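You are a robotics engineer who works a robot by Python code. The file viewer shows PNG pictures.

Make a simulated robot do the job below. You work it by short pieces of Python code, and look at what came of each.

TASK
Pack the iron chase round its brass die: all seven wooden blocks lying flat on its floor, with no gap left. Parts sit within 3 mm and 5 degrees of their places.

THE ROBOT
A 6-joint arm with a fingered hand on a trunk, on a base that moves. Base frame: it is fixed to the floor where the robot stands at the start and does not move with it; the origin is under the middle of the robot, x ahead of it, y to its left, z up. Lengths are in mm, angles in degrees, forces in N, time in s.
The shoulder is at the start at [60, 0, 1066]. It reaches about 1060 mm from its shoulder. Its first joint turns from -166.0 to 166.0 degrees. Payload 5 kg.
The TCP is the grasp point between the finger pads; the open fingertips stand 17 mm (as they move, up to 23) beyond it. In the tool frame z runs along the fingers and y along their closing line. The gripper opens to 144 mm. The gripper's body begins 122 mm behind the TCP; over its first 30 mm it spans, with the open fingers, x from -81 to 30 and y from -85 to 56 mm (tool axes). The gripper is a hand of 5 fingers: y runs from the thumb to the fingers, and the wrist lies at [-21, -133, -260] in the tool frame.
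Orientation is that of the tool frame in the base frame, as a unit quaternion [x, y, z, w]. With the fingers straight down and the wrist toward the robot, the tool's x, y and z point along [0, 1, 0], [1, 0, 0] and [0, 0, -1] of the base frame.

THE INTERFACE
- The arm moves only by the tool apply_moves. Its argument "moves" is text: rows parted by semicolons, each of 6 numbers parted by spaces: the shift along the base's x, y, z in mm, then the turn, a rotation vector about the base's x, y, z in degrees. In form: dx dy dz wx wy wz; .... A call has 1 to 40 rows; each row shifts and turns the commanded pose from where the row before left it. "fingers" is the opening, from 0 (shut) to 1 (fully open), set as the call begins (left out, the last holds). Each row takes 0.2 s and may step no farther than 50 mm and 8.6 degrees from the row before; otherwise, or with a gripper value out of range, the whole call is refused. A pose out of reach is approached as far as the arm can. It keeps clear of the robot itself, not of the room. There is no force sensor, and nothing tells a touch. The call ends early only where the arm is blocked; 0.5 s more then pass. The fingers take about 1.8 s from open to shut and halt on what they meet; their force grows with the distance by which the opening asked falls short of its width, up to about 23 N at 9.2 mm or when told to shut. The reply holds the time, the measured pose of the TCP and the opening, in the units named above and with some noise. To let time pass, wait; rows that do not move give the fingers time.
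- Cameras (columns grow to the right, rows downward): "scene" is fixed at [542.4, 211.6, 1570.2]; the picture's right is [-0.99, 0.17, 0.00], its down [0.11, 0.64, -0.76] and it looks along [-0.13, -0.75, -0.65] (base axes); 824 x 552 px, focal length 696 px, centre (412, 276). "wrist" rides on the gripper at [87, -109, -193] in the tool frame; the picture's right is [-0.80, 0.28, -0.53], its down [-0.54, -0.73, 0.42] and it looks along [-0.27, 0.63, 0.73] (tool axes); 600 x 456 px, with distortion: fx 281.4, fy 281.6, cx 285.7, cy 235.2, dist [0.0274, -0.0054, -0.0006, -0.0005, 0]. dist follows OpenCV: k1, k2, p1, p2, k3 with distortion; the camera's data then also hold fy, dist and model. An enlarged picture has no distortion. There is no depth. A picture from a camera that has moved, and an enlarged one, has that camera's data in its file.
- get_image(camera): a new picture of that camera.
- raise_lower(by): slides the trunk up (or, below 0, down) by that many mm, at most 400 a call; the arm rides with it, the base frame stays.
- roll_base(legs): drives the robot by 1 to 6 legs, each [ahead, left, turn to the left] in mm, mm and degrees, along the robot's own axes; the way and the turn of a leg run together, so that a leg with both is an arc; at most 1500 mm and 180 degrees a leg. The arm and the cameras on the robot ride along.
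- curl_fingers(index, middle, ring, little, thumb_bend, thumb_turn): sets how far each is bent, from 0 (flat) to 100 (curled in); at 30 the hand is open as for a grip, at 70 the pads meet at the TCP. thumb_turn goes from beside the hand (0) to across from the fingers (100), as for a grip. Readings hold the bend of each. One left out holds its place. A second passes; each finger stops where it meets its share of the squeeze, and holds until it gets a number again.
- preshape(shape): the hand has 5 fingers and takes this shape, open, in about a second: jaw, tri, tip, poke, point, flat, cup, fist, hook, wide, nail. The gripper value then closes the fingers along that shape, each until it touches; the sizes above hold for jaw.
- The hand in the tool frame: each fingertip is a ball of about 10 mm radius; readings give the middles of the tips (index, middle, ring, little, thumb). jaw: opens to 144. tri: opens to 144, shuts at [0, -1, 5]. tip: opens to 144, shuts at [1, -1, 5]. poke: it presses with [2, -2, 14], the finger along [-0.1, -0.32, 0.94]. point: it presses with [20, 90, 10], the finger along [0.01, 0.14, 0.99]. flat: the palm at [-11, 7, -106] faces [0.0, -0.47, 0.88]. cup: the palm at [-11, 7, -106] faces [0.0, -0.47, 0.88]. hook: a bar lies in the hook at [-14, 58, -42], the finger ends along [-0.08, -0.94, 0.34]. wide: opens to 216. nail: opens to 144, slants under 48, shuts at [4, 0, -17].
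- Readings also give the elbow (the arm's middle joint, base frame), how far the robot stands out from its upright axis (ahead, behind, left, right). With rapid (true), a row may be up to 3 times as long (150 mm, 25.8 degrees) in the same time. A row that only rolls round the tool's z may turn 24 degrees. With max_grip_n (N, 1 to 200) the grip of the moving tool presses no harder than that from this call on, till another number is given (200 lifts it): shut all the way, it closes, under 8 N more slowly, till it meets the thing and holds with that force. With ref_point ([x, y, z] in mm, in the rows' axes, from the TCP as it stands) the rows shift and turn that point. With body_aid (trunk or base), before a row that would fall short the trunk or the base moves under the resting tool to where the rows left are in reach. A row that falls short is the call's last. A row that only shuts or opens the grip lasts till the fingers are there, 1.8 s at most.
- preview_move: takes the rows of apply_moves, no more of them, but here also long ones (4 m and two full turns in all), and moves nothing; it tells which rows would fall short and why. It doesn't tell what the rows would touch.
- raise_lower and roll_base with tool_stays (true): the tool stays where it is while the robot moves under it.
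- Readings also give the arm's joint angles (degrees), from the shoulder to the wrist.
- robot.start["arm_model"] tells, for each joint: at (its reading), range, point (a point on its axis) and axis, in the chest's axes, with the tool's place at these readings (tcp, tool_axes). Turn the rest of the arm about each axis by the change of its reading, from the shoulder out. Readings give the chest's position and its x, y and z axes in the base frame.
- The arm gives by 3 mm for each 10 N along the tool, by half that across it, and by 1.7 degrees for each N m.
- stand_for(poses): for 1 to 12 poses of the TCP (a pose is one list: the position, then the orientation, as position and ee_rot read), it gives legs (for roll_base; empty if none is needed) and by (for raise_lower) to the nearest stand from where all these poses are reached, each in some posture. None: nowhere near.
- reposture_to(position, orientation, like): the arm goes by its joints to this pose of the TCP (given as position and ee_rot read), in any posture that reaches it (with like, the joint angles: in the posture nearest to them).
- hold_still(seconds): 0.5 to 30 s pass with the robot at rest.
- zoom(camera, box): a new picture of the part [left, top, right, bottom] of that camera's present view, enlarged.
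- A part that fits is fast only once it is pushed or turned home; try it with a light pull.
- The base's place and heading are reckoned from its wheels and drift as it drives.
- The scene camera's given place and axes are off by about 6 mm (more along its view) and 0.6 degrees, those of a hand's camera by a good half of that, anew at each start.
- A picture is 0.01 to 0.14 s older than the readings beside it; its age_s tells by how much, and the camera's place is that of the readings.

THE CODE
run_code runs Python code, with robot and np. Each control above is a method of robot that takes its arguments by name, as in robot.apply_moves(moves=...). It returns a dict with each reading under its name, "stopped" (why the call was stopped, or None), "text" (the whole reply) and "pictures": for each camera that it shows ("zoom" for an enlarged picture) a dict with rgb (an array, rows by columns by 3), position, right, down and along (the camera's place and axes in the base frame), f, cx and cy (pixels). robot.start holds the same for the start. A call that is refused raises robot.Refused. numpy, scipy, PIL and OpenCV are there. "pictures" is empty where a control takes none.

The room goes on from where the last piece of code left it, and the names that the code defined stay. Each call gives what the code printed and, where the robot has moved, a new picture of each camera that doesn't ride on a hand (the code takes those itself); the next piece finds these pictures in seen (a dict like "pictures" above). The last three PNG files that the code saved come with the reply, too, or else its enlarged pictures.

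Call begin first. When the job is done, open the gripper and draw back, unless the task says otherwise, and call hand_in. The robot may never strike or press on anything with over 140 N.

Request:
begin()

```text
The code runs in /workdir/runs/start0.
time_s: 0.0
position: [95.5, -478.0, 1107.0]
ee_rot: [0.707, 0.707, 0.0, 0.0]
width: 143.7
shape: jaw
bend: [30.0, 30.0, 30.0, 30.0, 30.0, 97.0]
fingertips: [[9.0, 80.9, 5.2], [-16.5, 82.3, 6.4], [-38.6, 82.9, 0.1], [-60.8, 80.0, -26.5], [0.6, -83.2, 3.0]]
joint angles: [101.0, 9.7, 0.0, 91.4, 2.6, 106.2, -139.0]
elbow: [41.8, -95.9, 1407.8]
trunk travel left (down, up): [-475.0, 115.0]
robot x, y, heading: [2.3, 2.1, 0.1]
stands out: [319.0, 319.0, 319.0, 567.0]
chest position: [-0.8, -2.5, 1065.6]
chest axes: [[1.0, 0.0, 0.0005], [0.0, 1.0, 0.0009], [-0.0005, -0.0009, 1.0]]
at 0 s; pictures: scene
```

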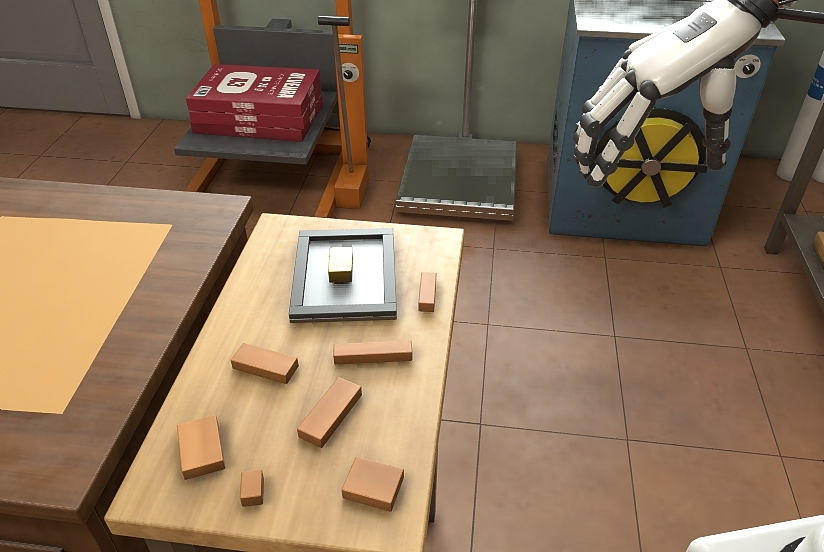

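```python
import numpy as np, cv2, json
from PIL import Image
print({k:v for k,v in robot.start.items() if k not in('pictures','text')})
p=robot.start['pictures']['scene']
print({k:v for k,v in p.items() if k!='rgb'})
z1=robot.zoom(camera='scene',box=[270,210,450,335])
z2=robot.zoom(camera='scene',box=[160,320,460,530])
w=robot.get_image(camera='wrist')
Image.fromarray(z1['pictures']['zoom']['rgb']).save('z1.png')
Image.fromarray(z2['pictures']['zoom']['rgb']).save('z2.png')
Image.fromarray(w['pictures']['wrist']['rgb']).save('w.png')
print({k:v for k,v in z1['pictures']['zoom'].items() if k!='rgb'})
print({k:v for k,v in w['pictures']['wrist'].items() if k!='rgb'})
```

```text
{'stopped': None, 'time_s': 0.0, 'position': [95.5, -478.0, 1107.0], 'ee_rot': [0.707, 0.707, 0.0, 0.0], 'width': 143.7, 'shape': 'jaw', 'bend': [30.0, 30.0, 30.0, 30.0, 30.0, 97.0], 'fingertips': [[9.0, 80.9, 5.2], [-16.5, 82.3, 6.4], [-38.6, 82.9, 0.1], [-60.8, 80.0, -26.5], [0.6, -83.2, 3.0]], 'joint angles': [101.0, 9.7, 0.0, 91.4, 2.6, 106.2, -139.0], 'elbow': [41.8, -95.9, 1407.8], 'trunk travel left (down, up)': [-475.0, 115.0], 'robot x, y, heading': [2.3, 2.1, 0.1], 'stands out': [319.0, 319.0, 319.0, 567.0], 'chest position': [-0.8, -2.5, 1065.6], 'chest axes': [[1.0, 0.0, 0.0005], [0.0, 1.0, 0.0009], [-0.0005, -0.0009, 1.0]], 'arm_model': {'at': [100.97, 9.65, 0.0, 91.36, 2.57, 106.22, -138.98], 'range': [[-164.0, 164.0], [-84.0, 118.0], [0.0, 0.0], [2.0, 147.0], [-164.0, 164.0], [-164.0, 164.0], [-172.0, 172.0]], 'point': [[60.5, 0.8, -171.4], [60.6, 1.0, 0.2], [57.2, -16.4, 104.8], [42.1, -94.8, 342.5], [16.1, -228.7, 355.9], [-36.0, -497.6, 302.9], [6.1, -497.6, 247.0]], 'axis': [[-0.0005, -0.0009, -1.0], [0.9817, -0.1903, -0.0003], [0.0, 0.0, 0.0], [0.9817, -0.1903, -0.0003], [-0.1869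, -0.9638, -0.1901], [0.7544, -0.654, -0.0573], [0.6012, -0.0013, -0.7991]], 'slides': [False, False, False, False, False, False, False], 'tcp': [97.1, -476.6, 42.6], 'tool_axes': [[0.0008, 1.0, -0.0011], [1.0, -0.0008, -0.0007], [-0.0007, -0.0011, -1.0]]}}
{'position': array([ 542.4,  211.6, 1570.2]), 'right': array([-0.9855,  0.1695,  0.    ]), 'down': array([ 0.11  ,  0.6395, -0.7609]), 'along': array([-0.129 , -0.7499, -0.6489]), 'f': 696.3, 'cx': 412.0, 'cy': 276.0, 'age_s': 0.111}
{'position': array([ 542.4,  211.6, 1570.2]), 'right': array([-0.9855,  0.1695,  0.    ]), 'down': array([ 0.11  ,  0.6395, -0.7609]), 'along': array([-0.129 , -0.7499, -0.6489]), 'f': 3074.8, 'cx': 641.6, 'cy': 291.5, 'age_s': 0.111}
{'position': array([ -13.8, -390.6, 1300.9]), 'right': array([ 0.2836, -0.797 ,  0.5332]), 'down': array([-0.7258, -0.5418, -0.4238]), 'along': array([ 0.6267, -0.2667, -0.7323]), 'f': 281.4, 'cx': 285.7, 'cy': 235.2, 'fy': 281.6, 'dist': array([ 0.0274, -0.0054, -0.0006, -0.0005,  0.    ]), 'model': 'radial', 'age_s': 0.109}
at 0 s; pictures: z1.png, z2.png, w.png
```

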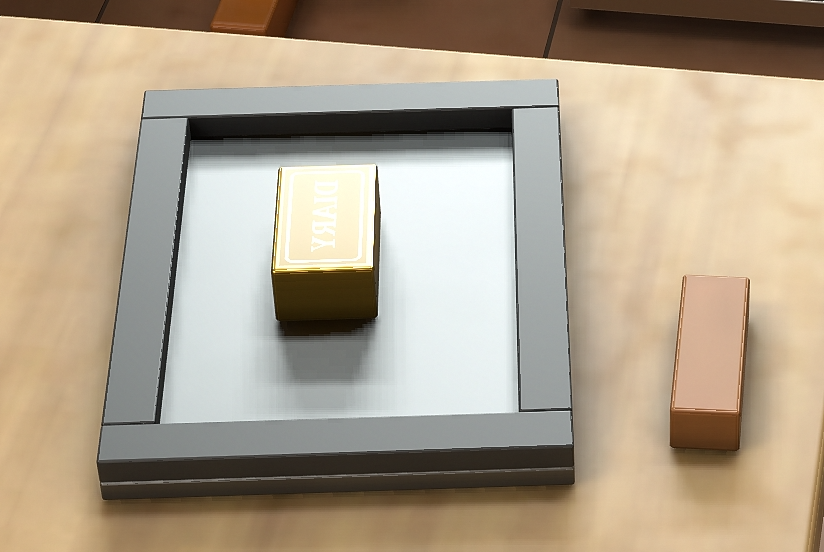

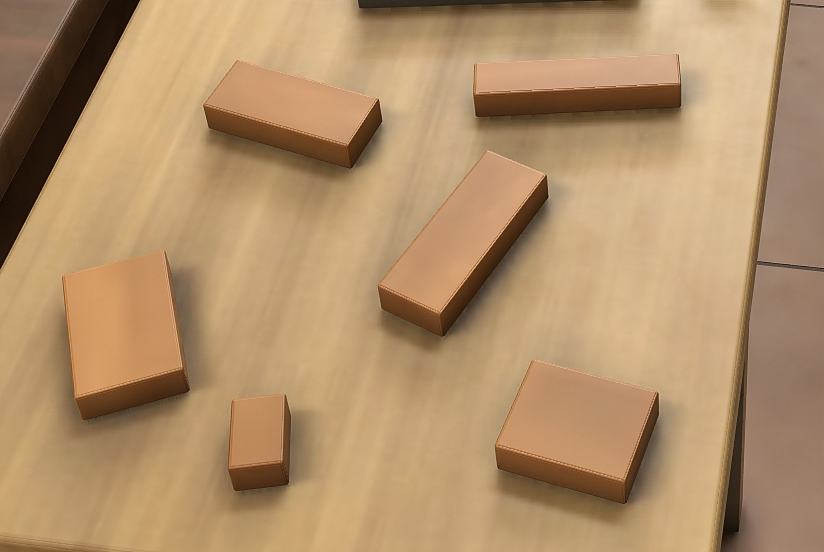

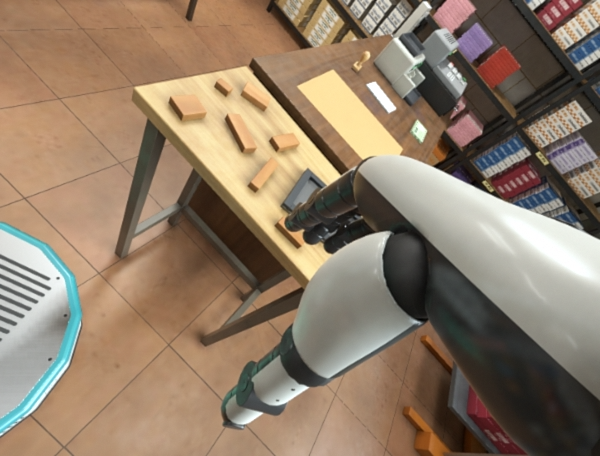

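```python
from scipy.spatial.transform import Rotation as Rot
from scipy.optimize import least_squares
def camR(p):
    R=np.array([p['right'],p['down'],p['along']],float)
    u,s,vt=np.linalg.svd(R); return u@vt
def ray(p,uv):
    uv=np.atleast_2d(np.array(uv,float))
    if p.get('dist') is not None:
        K=np.array([[p['f'],0,p['cx']],[0,p.get('fy',p['f']),p['cy']],[0,0,1]])
        n=cv2.undistortPoints(uv.reshape(-1,1,2),K,np.array(p['dist'],float)).reshape(-1,2)
    else:
        n=(uv-[p['cx'],p['cy']])/[p['f'],p.get('fy',p['f'])]
    d=np.c_[n,np.ones(len(n))]@camR(p)
    return d/np.linalg.norm(d,axis=1)[:,None]
def onz(p,uv,z):
    d=ray(p,uv); o=np.array(p['position'],float)
    return o+d*((z-o[2])/d[:,2])[:,None]
def proj(p,X):
    X=np.atleast_2d(np.array(X,float))
    c=(X-np.array(p['position'],float))@camR(p).T
    x=c[:,0]/c[:,2]; y=c[:,1]/c[:,2]
    if p.get('dist') is not None:
        k1,k2,p1,p2,k3=p['dist']; r2=x*x+y*y
        g=1+k1*r2+k2*r2*r2+k3*r2**3
        x,y=x*g+2*p1*x*y+p2*(r2+2*x*x), y*g+p1*(r2+2*y*y)+2*p2*x*y
    return np.c_[p['f']*x+p['cx'],p.get('fy',p['f'])*y+p['cy']]
def tri(obs):
    A=np.zeros((3,3));b=np.zeros(3)
    for p,uv in obs:
        d=ray(p,uv)[0];M=np.eye(3)-np.outer(d,d);A+=M;b+=M@np.array(p['position'],float)
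    X=np.linalg.solve(A,b)
    return X,[np.linalg.norm(np.cross(X-p['position'],ray(p,uv)[0])) for p,uv in obs]
def save(p,n): Image.fromarray(p['rgb']).save(n)
def Z(cam,box): return robot.zoom(camera=cam,box=list(box))['pictures']['zoom']
wz=Z('wrist',[125,55,345,255]); save(wz,'a.png')
print({k:v for k,v in wz.items() if k!='rgb'},wz['rgb'].shape)
pz1=z1['pictures']['zoom'];pz2=z2['pictures']['zoom']
```

```text
{'position': array([ -13.8, -390.6, 1300.9]), 'right': array([ 0.2836, -0.797 ,  0.5332]), 'down': array([-0.7258, -0.5418, -0.4238]), 'along': array([ 0.6267, -0.2667, -0.7323]), 'f': 645.1, 'cx': 414.5, 'cy': 407.8, 'age_s': 0.109} (453, 600, 3)
at 0 s; pictures: a.png
```

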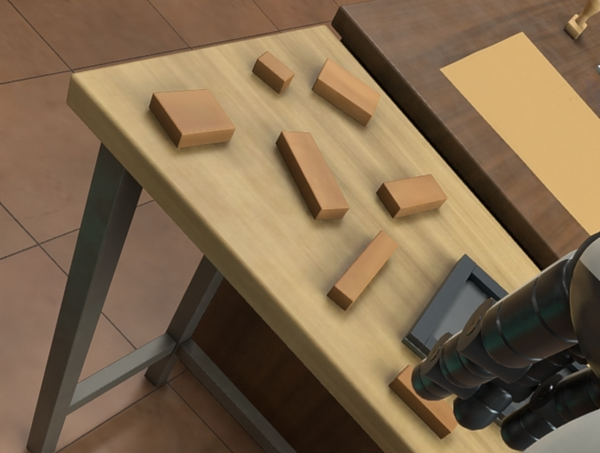

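```python
for a,b in [((534,360),(234,126)),((658,392),(181,133)),((626,479),(153,94)),((496,445),(208,89))]:
    print(tri([(pz2,a),(wz,b)]))
boxes={'A':(360,246,497,338),'B':(197,317,334,409),'C':(305,306,442,398),'D':(262,366,399,458),'E':(133,402,270,494),'F':(305,440,442,532),'G':(184,442,321,534),'CH':(273,222,423,327)}
zs={k:Z('scene',b) for k,b in boxes.items()}
for k in zs: save(zs[k],f'z_{k}.png')
```

```text
(array([ 522.02839406, -274.85877534,  873.60983181]), [np.float64(4.743821473710319), np.float64(4.743821473710369)])
(array([ 469.50440011, -248.64221989,  873.75579165]), [np.float64(5.163646641479369), np.float64(5.163646641479294)])
(array([ 489.67044811, -209.04630252,  873.35982421]), [np.float64(5.078986928634062), np.float64(5.078986928634062)])
(array([ 542.93044419, -235.06528801,  873.34290194]), [np.float64(4.524659149116908), np.float64(4.524659149116846)])
at 0 s; pictures: z_F.png, z_G.png, z_CH.png
```

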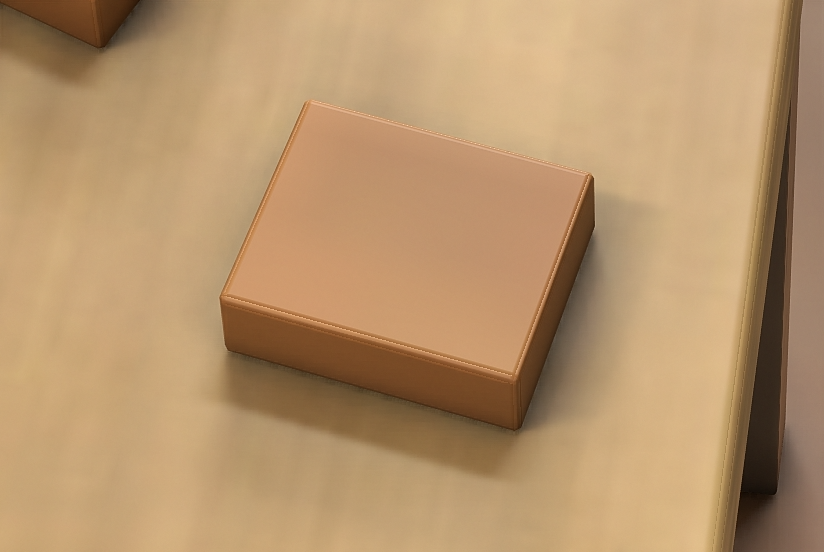

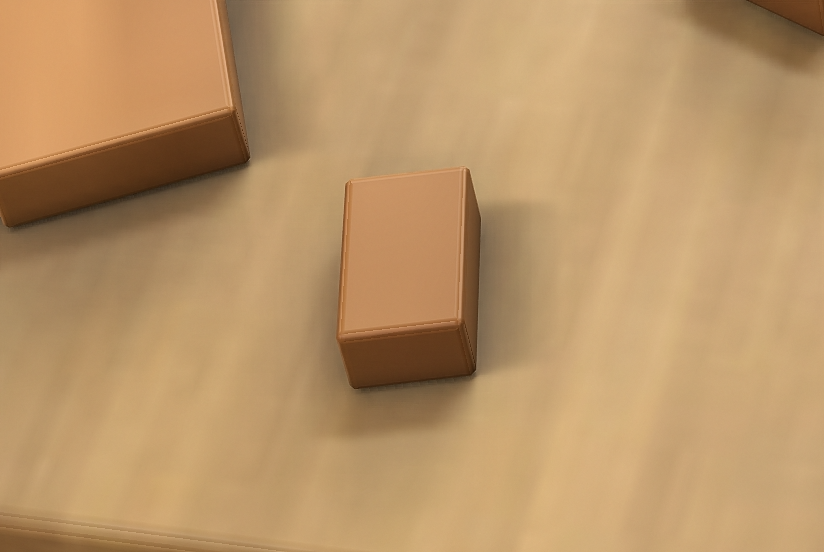

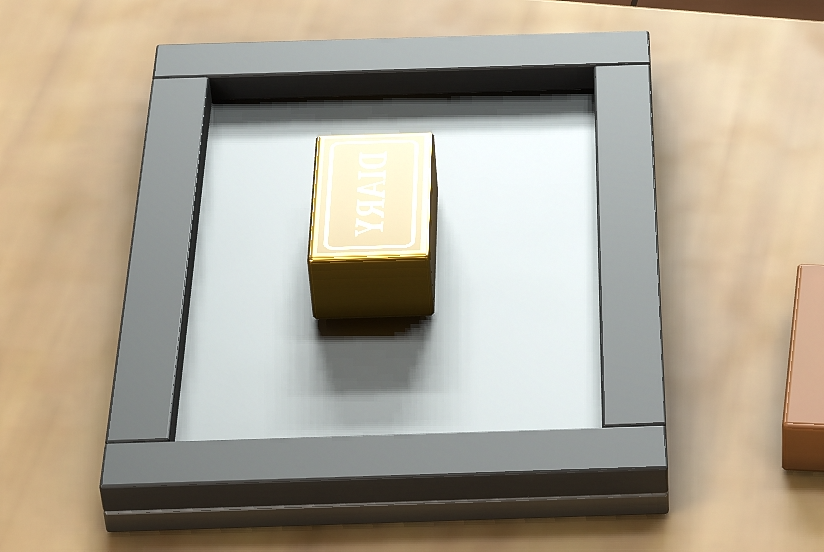

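View /workdir/runs/start0/z_A.png

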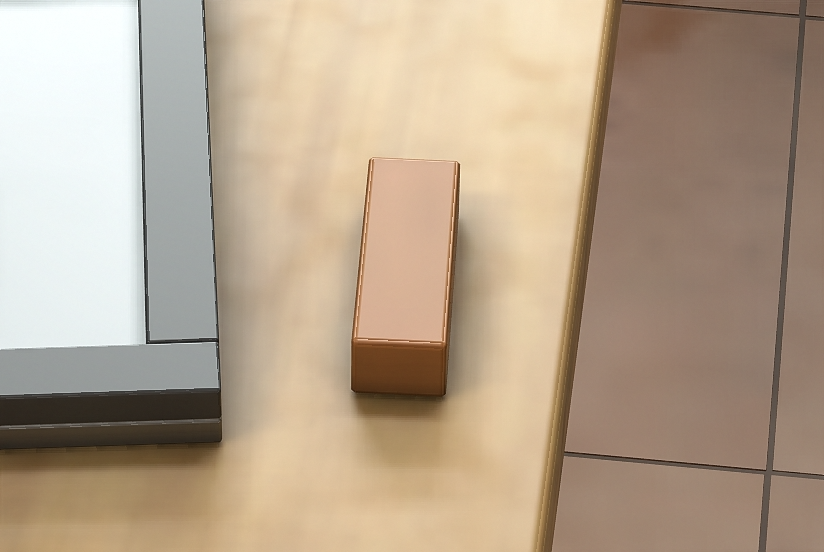

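View /workdir/runs/start0/z_B.png

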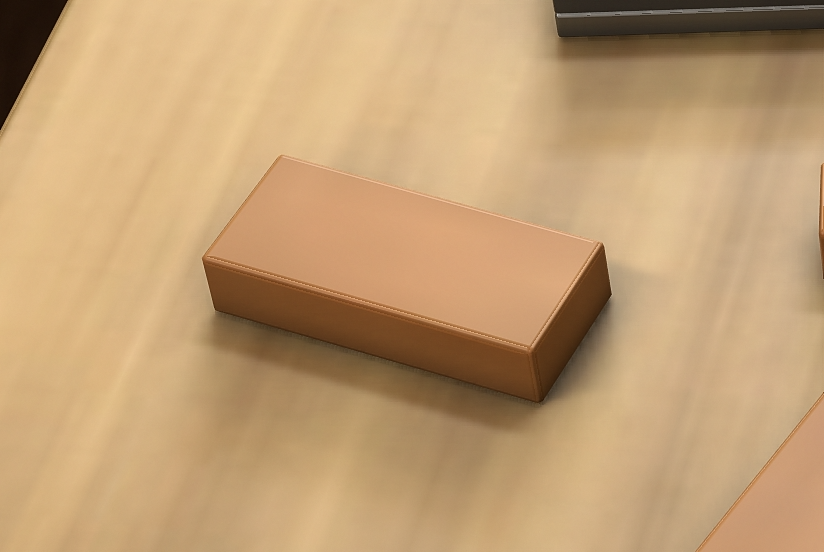

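View /workdir/runs/start0/z_C.png

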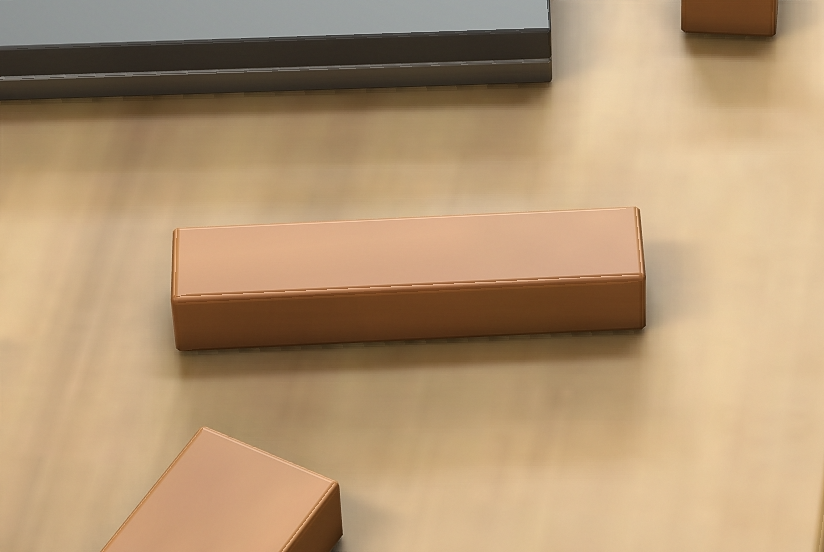

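View /workdir/runs/start0/z_D.png

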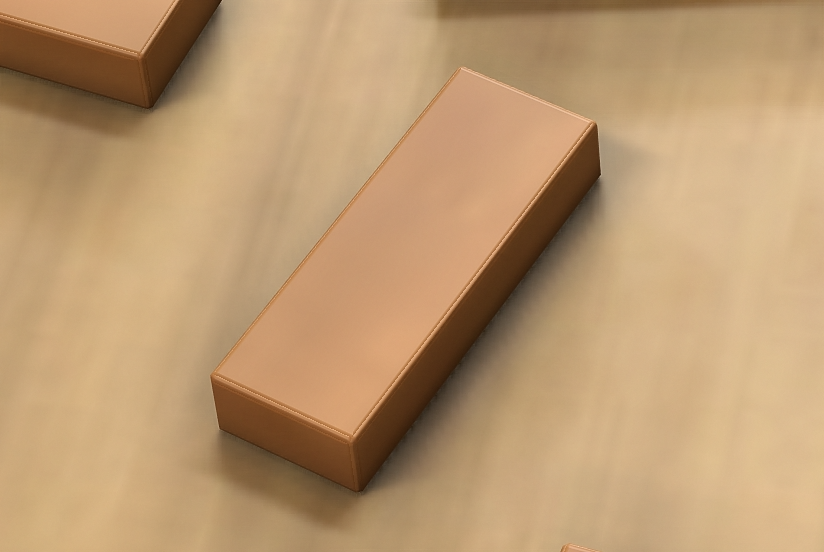

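View /workdir/runs/start0/z_E.png

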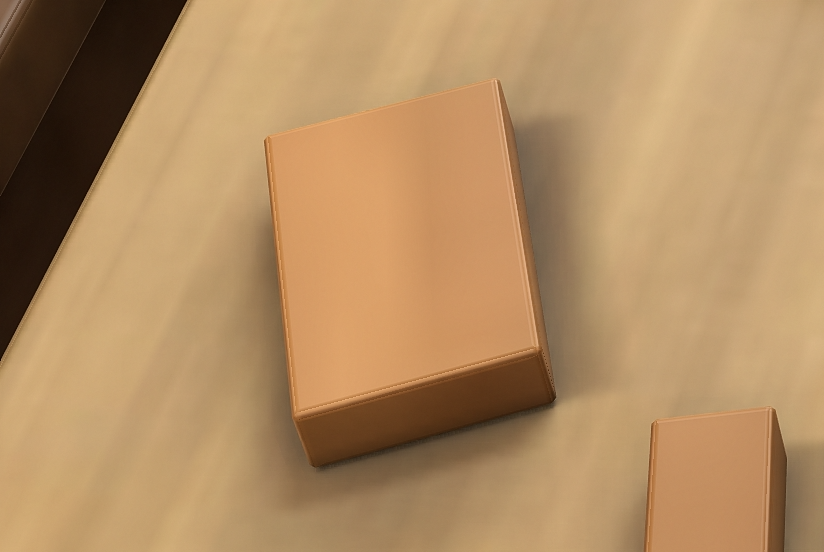

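```python
tops={'A':[(369,157),(461,161),(447,344),(352,340)],
'B':[(280,154),(604,242),(533,351),(202,259)],
'C':[(173,229),(640,206),(646,277),(171,300)],
'D':[(461,66),(597,122),(354,440),(210,376)],
'E':[(264,138),(499,78),(541,349),(293,416)],
'F':[(306,99),(594,175),(517,378),(220,297)],
'G':[(346,180),(469,166),(463,322),(337,337)]}
bots={'A':{2:(446,396),3:(351,392)},'B':{1:(612,294),2:(541,404),3:(215,310)},'C':{2:(646,328),3:(177,351)},'D':{1:(602,175),2:(361,493),3:(219,429)},'E':{2:(556,401),3:(312,468)},'F':{2:(520,431),3:(226,350)},'G':{2:(476,375),3:(352,390)}}
def vert(p,X,uv):
    f=lambda z:(proj(p,[X[0],X[1],z[0]])[0]-uv)
    r=least_squares(f,[850]);return r.x[0],r.fun
ZT=873.5
for k in tops:
    X=onz(zs[k],tops[k],ZT)
    e=np.roll(X,-1,0)-X
    print(k,X.mean(0).round(1),np.linalg.norm(e,axis=1).round(1),np.degrees(np.arctan2(e[:,1],e[:,0])).round(1),[ (round(ZT-vert(zs[k],X[i],uv)[0],1),vert(zs[k],X[i],uv)[1].round(1)) for i,uv in bots[k].items()])
```

```text
A [ 384.9 -563.4  873.5] [23.8 69.9 23.4 70. ] [ 166.4   75.9  -13.3 -103.8] [(np.float64(17.6), array([-0.5, -0. ])), (np.float64(17.6), array([0.6, 0. ]))]
B [ 630.5 -457.4  873.5] [83.  34.5 82.9 34.7] [ 150.9   60.7  -29.  -119.2] [(np.float64(17.4), array([ 0.1, -0. ])), (np.float64(17.6), array([ 1.3, -0.2])), (np.float64(17.0), array([-0.3,  0.1]))]
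C [ 482.9 -452.1  873.5] [107.9  22.5 107.8  22.3] [174.2  83.7  -6.  -96. ] [(np.float64(17.0), array([-0., -0.])), (np.float64(17.0), array([-0.5,  0.1]))]
D [ 549.1 -360.   873.5] [34.7 94.4 34.8 94.7] [ 142.8   52.2  -36.8 -127.9] [(np.float64(17.7), array([-1.2,  0.1])), (np.float64(17.8), array([ 0.4, -0.1])), (np.float64(17.7), array([ 0.2, -0. ]))]
E [ 708.6 -332.9  873.5] [47.5 70.1 47.3 70. ] [-170.9   98.9    9.   -80.9] [(np.float64(17.5), array([ 0.5, -0.1])), (np.float64(17.6), array([ 0.2, -0.1]))]
F [ 509.1 -246.6  873.5] [59.5 46.  59.1 46.3] [ 153.2   62.6  -26.6 -116.8] [(np.float64(18.2), array([-1.1,  0. ])), (np.float64(18.1), array([ 0.2, -0. ]))]
G [ 647.  -264.4  873.5] [23.5 34.3 23.3 34.3] [177.9  87.7  -2.  -92. ] [(np.float64(18.1), array([ 0.4, -0.1])), (np.float64(18.1), array([ 0.3, -0.1]))]
at 0 s; pictures: none, as the robot has not moved
```

```python
p=zs['CH']
T0=855.7
B=onz(p,[(668,513),(106,531)],T0);print(B)
for b,uvs in zip(B,[[(668,492),(668,466)],[(104,513),(100,487)]]):
    print([vert(p,b,uv) for uv in uvs])
def rep(X):
    e=np.roll(X,-1,0)-X
    print(X.round(1),X.mean(0).round(1),np.linalg.norm(e,axis=1).round(1),np.degrees(np.arctan2(e[:,1],e[:,0])).round(1))
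zt=T0+16
rep(onz(p,[(156,45),(649,31),(668,466),(100,487)],zt))
I=onz(p,[(209,77),(594,66),(603,428),(173,440)],zt);rep(I)
print(vert(p,I[0],(213,104)),vert(p,I[1],(594,94)))
Db=onz(p,[(434,315),(313,319)],T0+6);print(Db)
print(vert(p,Db[0],(430,255)),vert(p,Db[1],(309,259)))
zc1=Z('scene',(283,222,420,314));save(zc1,'c1.png')
zc2=Z('scene',(275,242,412,334));save(zc2,'c2.png')
```

```text
[[ 439.37719672 -520.41998354  855.7       ]
 [ 594.86880234 -539.85528716  855.7       ]]
[(np.float64(863.8254901499075), array([-0.41578628,  0.00823553])), (np.float64(873.7706301262122), array([-0.9305693 ,  0.01843189]))]
[(np.float64(862.614746303162), array([-0.83768217,  0.13304313])), (np.float64(872.5615154085162), array([-0.96389429,  0.1530885 ]))]
[[ 569.6 -743.1  871.7]
 [ 413.8 -723.9  871.7]
 [ 438.8 -522.6  871.7]
 [ 594.7 -540.8  871.7]] [ 504.2 -632.6  871.7] [157.  202.9 156.9 203.9] [173.   82.9  -6.7 -97.1]
[[ 554.  -723.4  871.7]
 [ 433.7 -708.5  871.7]
 [ 454.4 -541.   871.7]
 [ 573.8 -556.5  871.7]] [ 504.  -632.4  871.7] [121.2 168.8 120.4 168. ] [173.   82.9  -7.4 -96.8]
(np.float64(860.937556554427), array([-0.75177693,  0.09014125])) (np.float64(860.5722115677976), array([ 0.95790665, -0.03280934]))
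[[ 495.50480241 -608.97079161  861.7       ]
 [ 530.86885989 -613.22663731  861.7       ]]
(np.float64(884.8216997851695), array([-0.42568011,  0.03141518])) (np.float64(884.743488912383), array([-2.11534301,  0.21638115]))
at 0 s; pictures: c1.png, c2.png
```

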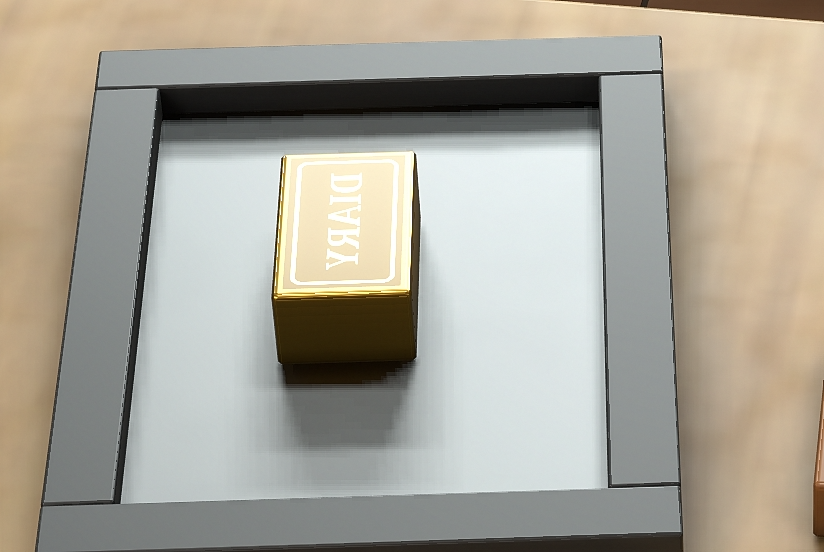

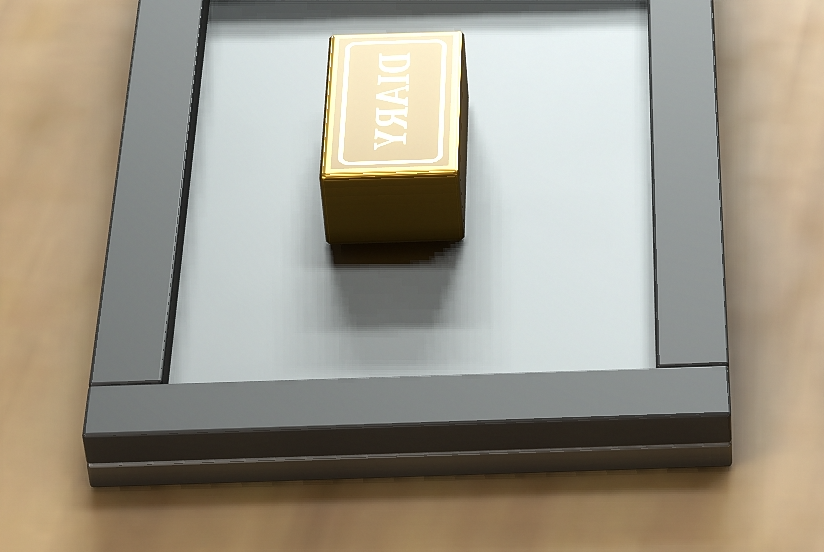

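```python
zt=873.0
I=onz(p,[(209,77),(594,66),(603,428),(173,440)],zt);rep(I)
Dt=onz(p,[(316,135),(434,132),(430,256),(309,260)],zt-10+23.3);rep(Dt)
c=I.mean(0);a=np.radians(-7.1);U=np.array([np.cos(a),np.sin(a),0]);V=np.array([-np.sin(a),np.cos(a),0])
print(np.c_[(Dt-c)@U+60,(Dt-c)@V+84]/12)
Db=onz(p,[(434,315),(313,319)],zt-10);print(np.c_[(Db-c)@U+60,(Db-c)@V+84]/12)
```

```text
[[ 554.  -721.7  873. ]
 [ 433.9 -706.8  873. ]
 [ 454.6 -539.6  873. ]
 [ 573.8 -555.1  873. ]] [ 504.1 -630.8  873. ] [121.  168.5 120.2 167.7] [173.   82.9  -7.4 -96.8]
[[ 523.6 -669.3  886.3]
 [ 488.3 -664.7  886.3]
 [ 495.5 -606.7  886.3]
 [ 530.3 -610.9  886.3]] [ 509.4 -637.9  886.3] [35.6 58.4 35.  58.8] [172.6  82.8  -6.8 -96.6]
[[7.00984365 4.0181601 ]
 [4.04223413 4.03342421]
 [4.04705962 8.9016837 ]
 [6.96663364 8.91662845]]
[[4.05955042 8.84264748]
 [7.02234682 8.85494472]]
at 0 s; pictures: none, as the robot has not moved
```

```python
sz={'A':(2,6),'B':(3,7),'C':(2,9),'D':(3,8),'E':(4,6),'F':(4,5),'G':(2,3)}
g=np.full((14,10),'.');g[4:9,4:7]='#'
sols=[]
def rec(rem,pl):
    if not rem: sols.append((dict(pl),g.copy()));return
    v,u=np.argwhere(g=='.')[0]
    for k in rem:
        for w_,h in {sz[k],sz[k][::-1]}:
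            if u+w_<=10 and v+h<=14 and (g[v:v+h,u:u+w_]=='.').all():
                g[v:v+h,u:u+w_]=k;pl[k]=(int(u),int(v),w_,h)
                rec([r for r in rem if r!=k],pl)
                g[v:v+h,u:u+w_]='.';del pl[k]
rec(list(sz),{})
print(len(sols))
for s,gg in sols:
    print(s);print('\n'.join(''.join(r[::-1]) for r in gg));print()
```

```text
1
{'F': (0, 0, 4, 5), 'E': (4, 0, 6, 4), 'B': (7, 4, 3, 7), 'C': (0, 5, 2, 9), 'A': (2, 5, 2, 6), 'G': (4, 9, 3, 2), 'D': (2, 11, 8, 3)}
EEEEEEFFFF
EEEEEEFFFF
EEEEEEFFFF
EEEEEEFFFF
BBB###FFFF
BBB###AACC
BBB###AACC
BBB###AACC
BBB###AACC
BBBGGGAACC
BBBGGGAACC
DDDDDDDDCC
DDDDDDDDCC
DDDDDDDDCC
at 0 s; pictures: none, as the robot has not moved
```

```python
import time
SOL=sols[0][0]
last=robot.start
def show(r,keys=('time_s','position','ee_rot','width','bend','fingertips','joint angles','stopped')):
    print({k:r.get(k) for k in keys})
r=robot.preshape(shape='tri');show(r);print(r['text'])
h1=Z('scene',(540,40,780,200));save(h1,'h1.png')
r=robot.apply_moves(moves='0 0 0 0 0 0;'*7+'0 0 0 0 0 0',fingers=0.25);show(r);print(r['pictures'].keys())
h2=Z('scene',(580,90,745,200));save(h2,'h2.png')
r=robot.preshape(shape='nail');show(r)
r=robot.apply_moves(moves='0 0 0 0 0 0;'*7+'0 0 0 0 0 0',fingers=0.17);show(r)
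h3=Z('scene',(580,90,745,200));save(h3,'h3.png')
```

```text
{'time_s': 0.9, 'position': [95.5, -478.2, 1107.0], 'ee_rot': [0.708, 0.707, 0.001, -0.001], 'width': 142.4, 'bend': [31.0, 30.0, 94.0, 93.0, 31.0, 97.0], 'fingertips': [[11.3, 81.3, 5.0], [-13.3, 82.1, 6.5], [-35.6, -9.4, -76.9], [-50.9, -13.5, -79.5], [0.6, -83.2, 3.0]], 'joint angles': [101.0, 9.7, 0.0, 91.3, 2.6, 106.2, -138.9], 'stopped': None}
time_s: 0.9
position: [95.5, -478.2, 1107.0]
ee_rot: [0.708, 0.707, 0.001, -0.001]
width: 142.4
shape: tri
bend: [31.0, 30.0, 94.0, 93.0, 31.0, 97.0]
fingertips: [[11.3, 81.3, 5.0], [-13.3, 82.1, 6.5], [-35.6, -9.4, -76.9], [-50.9, -13.5, -79.5], [0.6, -83.2, 3.0]]
joint angles: [101.0, 9.7, 0.0, 91.3, 2.6, 106.2, -138.9]
elbow: [41.8, -95.9, 1407.8]
trunk travel left (down, up): [-475.0, 115.0]
robot x, y, heading: [2.3, 2.1, 0.1]
stands out: [319.0, 319.0, 319.0, 568.0]
chest position: [-0.9, -2.5, 1065.6]
chest axes: [[1.0, 0.0, 0.0006], [0.0, 1.0, 0.0009], [-0.0006, -0.0009, 1.0]]
{'time_s': 5.0, 'position': [96.1, -477.9, 1107.0], 'ee_rot': [0.707, 0.707, 0.001, -0.001], 'width': 35.4, 'bend': [59.0, 60.0, 95.0, 96.0, 60.0, 100.0], 'fingertips': [[12.9, 28.3, 5.9], [-12.4, 27.5, 5.7], [-35.4, -9.4, -78.7], [-52.1, -12.0, -88.3], [-0.3, -29.0, 3.9]], 'joint angles': [100.9, 9.6, 0.0, 91.4, 2.6, 106.2, -138.9], 'stopped': None}
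dict_keys([])
{'time_s': 5.9, 'position': [96.1, -477.9, 1107.0], 'ee_rot': [0.708, 0.707, 0.001, 0.0], 'width': 139.2, 'bend': [30.0, 91.0, 95.0, 96.0, 32.0, 97.0], 'fingertips': [[1.2, 80.1, 4.0], [-12.9, -4.7, -62.1], [-35.4, -9.4, -78.7], [-52.1, -12.0, -88.3], [-0.1, -82.6, 2.9]], 'joint angles': [100.9, 9.6, 0.0, 91.4, 2.6, 106.2, -138.9], 'stopped': None}
{'time_s': 9.7, 'position': [97.4, -477.2, 1108.1], 'ee_rot': [0.707, 0.707, 0.001, 0.0], 'width': 26.0, 'bend': [72.0, 93.0, 95.0, 96.0, 48.0, 100.0], 'fingertips': [[4.5, 22.8, -16.3], [-11.9, -5.3, -66.3], [-35.4, -9.4, -78.7], [-52.1, -12.0, -88.3], [3.5, -23.0, -17.9]], 'joint angles': [101.0, 9.4, 0.0, 91.6, 2.6, 106.3, -139.0], 'stopped': None}
at 10 s; pictures: scene, h1.png, h2.png, h3.png
```

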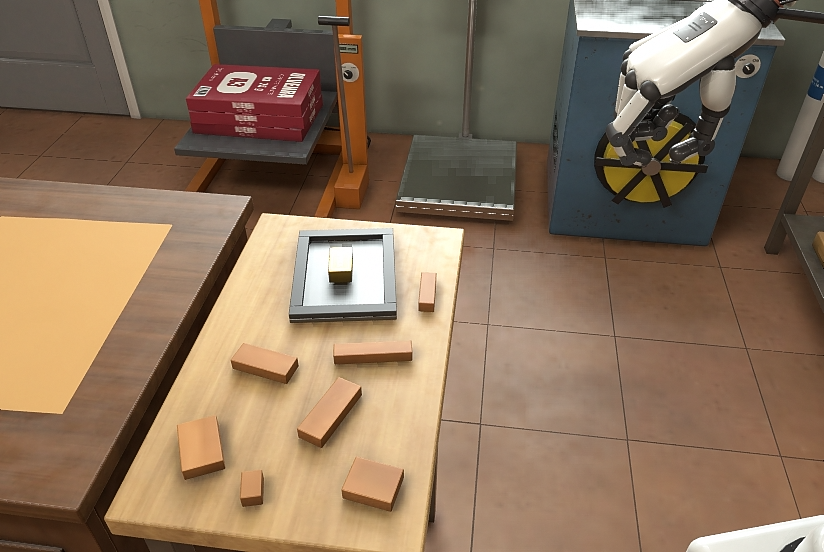

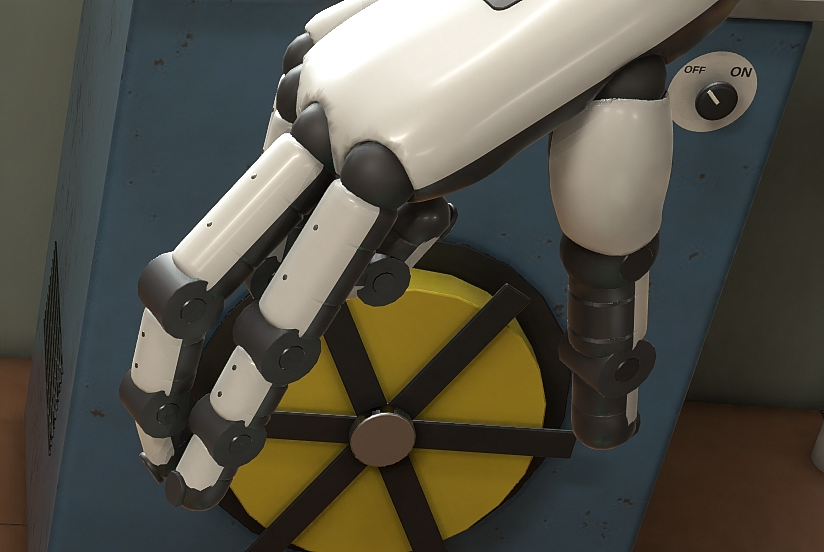

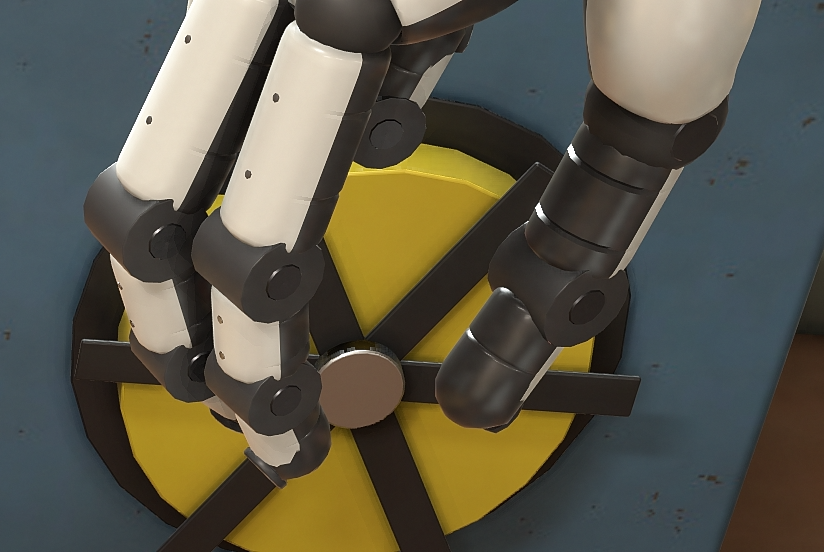

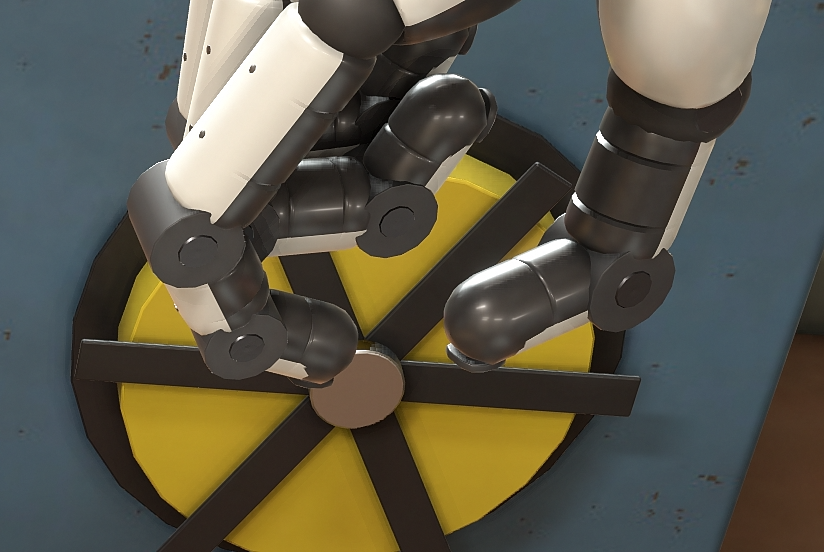

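```python
R0=np.array([[0,1,0],[1,0,0],[0,0,-1]],float).T
def Ryaw(y): return Rot.from_euler('z',y,degrees=True)*Rot.from_matrix(R0)
S={'r':r}
def cur():
    r=S['r'];return np.array(r['position'],float),Rot.from_quat(r['ee_rot'])
def yawof(R):
    m=R.as_matrix();return np.degrees(np.arctan2(m[1,1],m[0,1]))
def rows(dp,dw,step=40,astep=7,nmin=1):
    n=max(nmin,int(np.ceil(np.linalg.norm(dp)/step)),int(np.ceil(np.linalg.norm(dw)/astep)))
    return [np.r_[dp,dw]/n]*n
def txt(rs): return ';'.join(' '.join('%.3f'%v for v in r) for r in rs)
def plan(pos,R,**k):
    p0,Rc=cur()
    if not isinstance(R,Rot): R=Ryaw(R)
    return rows(np.array(pos,float)-p0,(R*Rc.inv()).as_rotvec(degrees=True),**k)
def mv(rs,**k):
    for i in range(0,len(rs),40):
        r=robot.apply_moves(moves=txt(rs[i:i+40]),**k);S['r']=r
        if r['stopped']: print('STOPPED',r['stopped']);break
    return r
def st():
    p,R=cur();m=R.as_matrix();r=S['r']
    print('t',r['time_s'],'pos',p,'yaw %.2f'%yawof(R),'tilt',np.degrees(m[:2,2]).round(2),'w',r['width'],'J',r['joint angles'])
def goto(pos,R,step=40,astep=7,**k):
    return mv(plan(pos,R,step=step,astep=astep),**k)
def prev(pos,R):
    return robot.preview_move(moves=txt(plan(pos,R,step=200,astep=30)))['text']
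S['r']=robot.preshape(shape='tri')
for pos,y in [((504,-631,890),-7),((504,-631,890),-97),((504,-631,890),83),((708,-333,880),9),((708,-333,880),-81),((630,-457,880),61),((483,-452,880),84),((385,-563,880),-14),((509,-246,880),-117),((509,-246,880),63)]:
    print(pos,y,prev(pos,y))
```

```text
(504, -631, 890) -7 every row is in reach
fingertips at the last pose, as now bent (base frame): [[586.0, -630.0, 885.0], [583.0, -654.0, 885.0], [489.0, -665.0, 968.0], [485.0, -682.0, 978.0], [422.0, -622.0, 887.0]]
(504, -631, 890) -97 every row is in reach
fingertips at the last pose, as now bent (base frame): [[505.0, -714.0, 885.0], [480.0, -711.0, 885.0], [470.0, -618.0, 968.0], [453.0, -614.0, 978.0], [513.0, -550.0, 887.0]]
(504, -631, 890) 83 would fall short: row 2, 3 (row 2: joint 6 at its end (1 is at the shoulder); short by 5.0 mm and 1.0 degrees; no clear posture reaches the last pose from here; it does with the base 141.0 mm ahead and -141.0 to the left; with body_aid the robot looks for a place from which the rows are in reach)
fingertips at the last pose, as now bent (base frame): [[501.0, -549.0, 885.0], [526.0, -552.0, 885.0], [536.0, -646.0, 968.0], [553.0, -650.0, 978.0], [493.0, -713.0, 887.0]]
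(708, -333, 880) 9 every row is in reach
fingertips at the last pose, as now bent (base frame): [[786.0, -309.0, 875.0], [790.0, -334.0, 875.0], [703.0, -370.0, 958.0], [703.0, -387.0, 968.0], [626.0, -346.0, 877.0]]
(708, -333, 880) -81 every row is in reach
fingertips at the last pose, as now bent (base frame): [[732.0, -413.0, 875.0], [707.0, -417.0, 875.0], [671.0, -329.0, 958.0], [654.0, -330.0, 968.0], [694.0, -253.0, 877.0]]
(630, -457, 880) 61 would fall short: row 3 (row 3: the arm is stretched; short by 24.0 mm and 2.0 degrees; no clear posture reaches the last pose from here; it does with the base 71.0 mm ahead and -71.0 to the left; it does with the tool turned by [-15.0, -26.0, 0.0] degrees about the base axes; with body_aid the robot looks for a place from which the rows are in reach)
fingertips at the last pose, as now bent (base frame): [[658.0, -380.0, 875.0], [680.0, -392.0, 875.0], [655.0, -483.0, 958.0], [669.0, -493.0, 968.0], [589.0, -529.0, 877.0]]
(483, -452, 880) 84 would fall short: row 3 (row 3: joint 6 at its end (1 is at the shoulder); short by 71.0 mm and 14.0 degrees; another posture of the arm reaches the last pose; with body_aid the robot looks for a place from which the rows are in reach)
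fingertips at the last pose, as now bent (base frame): [[479.0, -370.0, 875.0], [504.0, -372.0, 875.0], [516.0, -466.0, 958.0], [532.0, -470.0, 968.0], [473.0, -534.0, 877.0]]
(385, -563, 880) -14 every row is in reach
fingertips at the last pose, as now bent (base frame): [[467.0, -572.0, 875.0], [461.0, -596.0, 875.0], [366.0, -595.0, 958.0], [360.0, -611.0, 968.0], [305.0, -544.0, 877.0]]
(509, -246, 880) -117 every row is in reach
fingertips at the last pose, as now bent (base frame): [[482.0, -325.0, 875.0], [459.0, -314.0, 875.0], [482.0, -222.0, 958.0], [467.0, -212.0, 968.0], [545.0, -173.0, 877.0]]
(509, -246, 880) 63 every row is in reach
fingertips at the last pose, as now bent (base frame): [[535.0, -168.0, 875.0], [557.0, -179.0, 875.0], [535.0, -271.0, 958.0], [549.0, -280.0, 968.0], [471.0, -319.0, 877.0]]
at 15 s; pictures: scene
```

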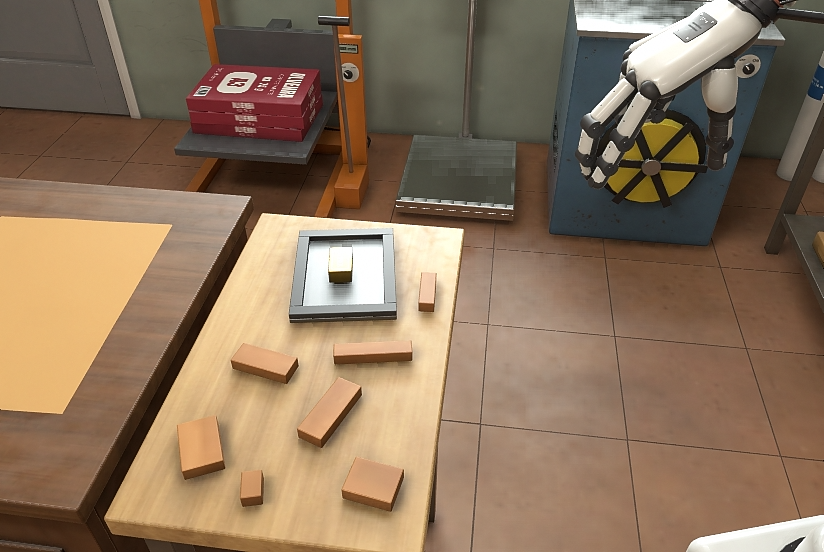

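```python
goto((480,-680,1107),-7);st()
goto((480,-690,960),-7);st()
def W(): return robot.get_image(camera='wrist')['pictures']['wrist']
w=W();save(w,'w.png')
print(proj(w,I))
```

```text
t 19.5 pos [ 441.3 -657.7 1105. ] yaw -6.16 tilt [-0.09 -0.08] w 135.3 J [69.6, 62.3, 0.0, 8.9, -2.9, 109.7, -93.3]
t 22.2 pos [ 479.5 -691.9  963.8] yaw -7.22 tilt [ 0.08 -0.09] w 135.3 J [67.8, 66.6, 0.0, 21.4, 7.1, 88.4, -90.8]
[[277.1913598  268.30618085]
 [240.15623462 367.01772279]
 [ 66.0239441  282.07388567]
 [152.8843215  190.4225702 ]]
at 23 s; pictures: scene, w.png
```

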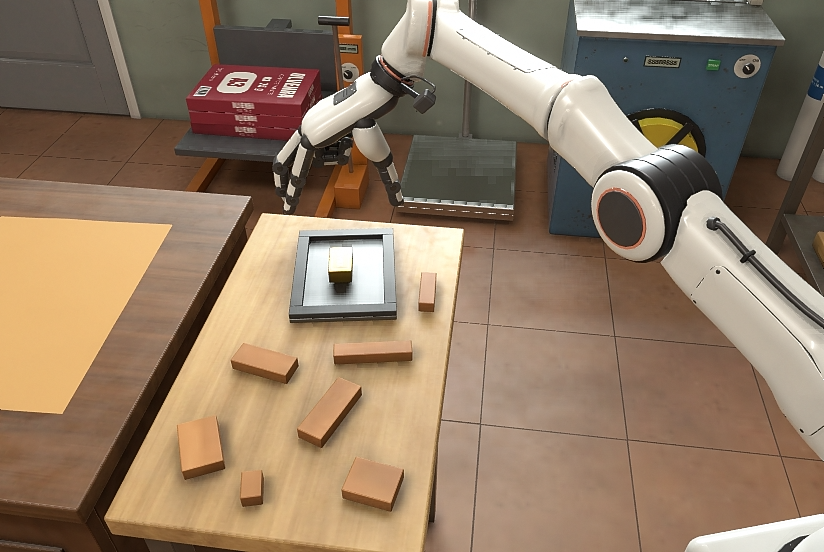

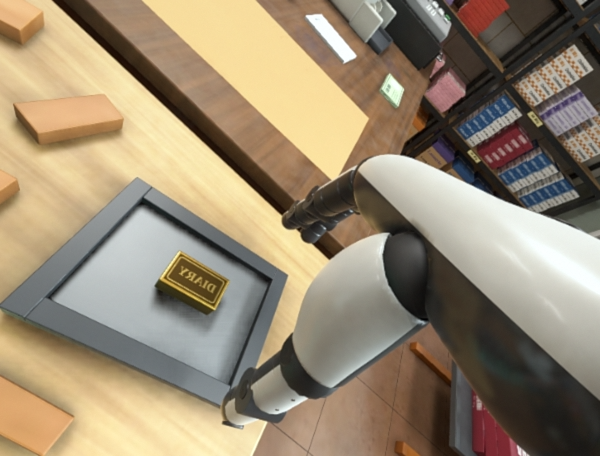

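```python
ps=seen['scene']
print(onz(ps,[(464,229),(423,540),(262,213),(106,519)],855).round())
print(onz(ps,[(432,522),(550,233),(712,244),(514,220),(775,252)],0).round())
print(S['r']['stands out'],S['r']['robot x, y, heading'],S['r']['trunk travel left (down, up)'])
```

```text
[[ 291. -722.  855.]
 [ 464. -174.  855.]
 [ 633. -829.  855.]
 [ 810. -259.  855.]]
[[  340.  -677.     0.]
 [ -321. -1760.     0.]
 [ -886. -1595.     0.]
 [ -212. -1863.     0.]
 [-1088. -1512.     0.]]
[585.0, 319.0, 319.0, 783.0] [2.3, 2.1, 0.1] [-475.0, 115.0]
at 23 s; pictures: none, as the robot has not moved
```

```python
goto((470,-660,990),-7);st()
r=robot.roll_base(legs=[[0,-220,0]],tool_stays=True);S['r']=r;print(r['text'])
for pos,y in [((528,-694,890),-7),((528,-694,890),-97),((504,-631,890),83),((708,-333,880),9),((708,-333,880),-81),((630,-457,880),61),((630,-457,880),-119),((483,-452,880),84),((483,-452,880),-96),((385,-563,880),-14),((509,-246,880),-117),((509,-246,880),63),((647,-264,880),88),((647,-264,880),-92)]:
    print(pos,y,prev(pos,y).split('\n')[0])
```

```text
t 26.0 pos [ 468.1 -659.   988.9] yaw -7.22 tilt [ 0.15 -0.17] w 135.3 J [67.7, 51.7, 0.0, 44.6, 12.0, 79.5, -92.2]
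time_s: 31.4
position: [465.1, -658.4, 988.6]
ee_rot: [0.75, 0.661, 0.0, 0.001]
width: 135.3
shape: tri
bend: [30.0, 30.0, 95.0, 96.0, 34.0, 97.0]
fingertips: [[12.8, 83.0, 5.0], [-12.7, 81.7, 4.7], [-35.3, -9.9, -79.2], [-52.1, -12.0, -88.3], [-0.1, -81.3, 1.9]]
joint angles: [58.5, 15.7, 0.0, 100.7, 26.5, 53.7, -90.0]
elbow: [128.6, -334.4, 1399.5]
trunk travel left (down, up): [-476.0, 114.0]
robot x, y, heading: [-2.1, -220.4, -0.1]
stands out: [573.0, 319.0, 319.0, 530.0]
chest position: [-0.0, -221.3, 1067.9]
chest axes: [[1.0, -0.0013, -0.0005], [0.0013, 1.0, 0.0008], [0.0005, -0.0008, 1.0]]
(528, -694, 890) -7 every row is in reach
(528, -694, 890) -97 every row is in reach
(504, -631, 890) 83 would fall short: row 4 (row 4: joint 6 at its end (1 is at the shoulder); short by 4.0 mm and 4.0 degrees; another posture of the arm reaches the last pose; with body_aid the robot looks for a place from which the rows are in reach)
(708, -333, 880) 9 every row is in reach
(708, -333, 880) -81 every row is in reach
(630, -457, 880) 61 every row is in reach
(630, -457, 880) -119 every row is in reach
(483, -452, 880) 84 every row is in reach
(483, -452, 880) -96 every row is in reach
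(385, -563, 880) -14 every row is in reach
(509, -246, 880) -117 every row is in reach
(509, -246, 880) 63 every row is in reach
(647, -264, 880) 88 every row is in reach
(647, -264, 880) -92 every row is in reach
at 37 s; pictures: scene
```

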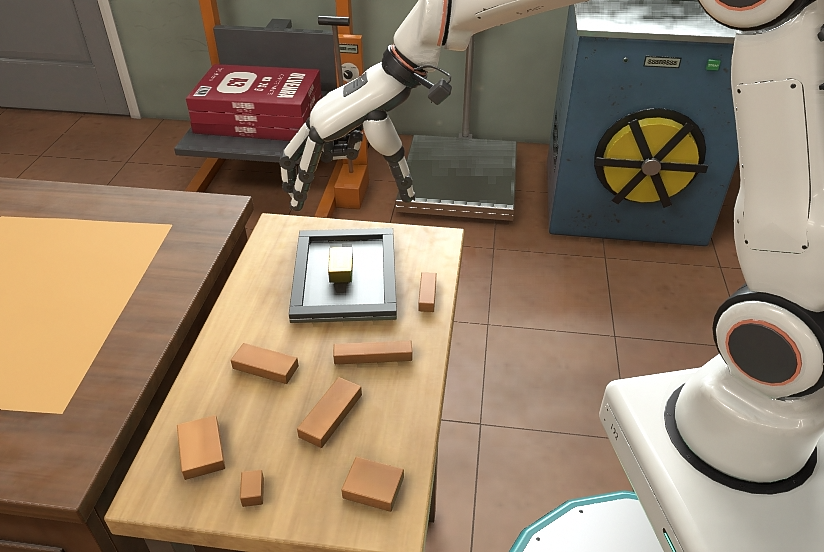

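```python
def wzoom(pts,margin=15,w=None):
    if w is None: w=W()
    uv=proj(w,pts);lo=uv.min(0)-margin;hi=uv.max(0)+margin
    lo=np.clip(lo,0,[600,456]);hi=np.clip(hi,0,[600,456])
    z=Z('wrist',[int(lo[0]),int(lo[1]),int(hi[0]),int(hi[1])]);return z
CO=onz(zs['CH'],[(156,45),(649,31),(668,466),(100,487)],873)
views=[]
for pos,y in [((500,-735,960),-7),((560,-730,950),30),((430,-700,950),-50),((400,-640,950),-97),((400,-590,960),-125),((400,-650,1040),-97)]:
    goto(pos,y);robot.hold_still(seconds=0.5);st()
    w=W();z=wzoom(CO,w=w);views.append((w,z))
def mosaic(ims,n,cols=2):
    h=max(i.shape[0] for i in ims);w_=max(i.shape[1] for i in ims)
    rws=(len(ims)+cols-1)//cols;M=np.zeros((h*rws,w_*cols,3),np.uint8)
    for k,i in enumerate(ims): M[k//cols*h:k//cols*h+i.shape[0],k%cols*w_:k%cols*w_+i.shape[1]]=i
    Image.fromarray(M).save(n)
mosaic([v[1]['rgb'] for v in views],'m.png')
print([v[1]['rgb'].shape for v in views])
```

```text
t 40.3 pos [ 499.9 -733.8  957.9] yaw -7.22 tilt [0. 0.] w 135.3 J [59.5, 29.8, 0.0, 84.8, 24.8, 56.2, -89.9]
t 44.4 pos [ 559.  -733.8  951.3] yaw 30.25 tilt [-0.16 -0.04] w 135.3 J [56.4, 52.8, 0.0, 47.6, 8.7, 95.4, -122.6]
t 49.6 pos [ 430.6 -699.2  952.1] yaw -50.48 tilt [ 0.22 -0.28] w 135.3 J [55.2, 11.4, 0.0, 112.2, 3.4, 22.4, -18.0]
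t 53.8 pos [ 399.6 -640.3  947.7] yaw -96.65 tilt [-0.09  0.35] w 135.3 J [40.4, 7.0, 0.0, 118.2, -60.1, 49.9, 75.3]
t 57.7 pos [ 400.9 -589.4  959.9] yaw -124.91 tilt [-0.21 -0.29] w 135.3 J [31.5, 10.5, 0.0, 112.1, -63.5, 78.6, 91.2]
t 61.2 pos [ 400.  -649.8 1040.8] yaw -96.65 tilt [0.03 0.57] w 135.2 J [41.4, 2.0, 0.0, 109.9, -54.8, 61.0, 58.6]
[(453, 600, 3), (453, 600, 3), (453, 600, 3), (453, 600, 3), (453, 600, 3), (453, 600, 3)]
at 64 s; pictures: scene, m.png
```

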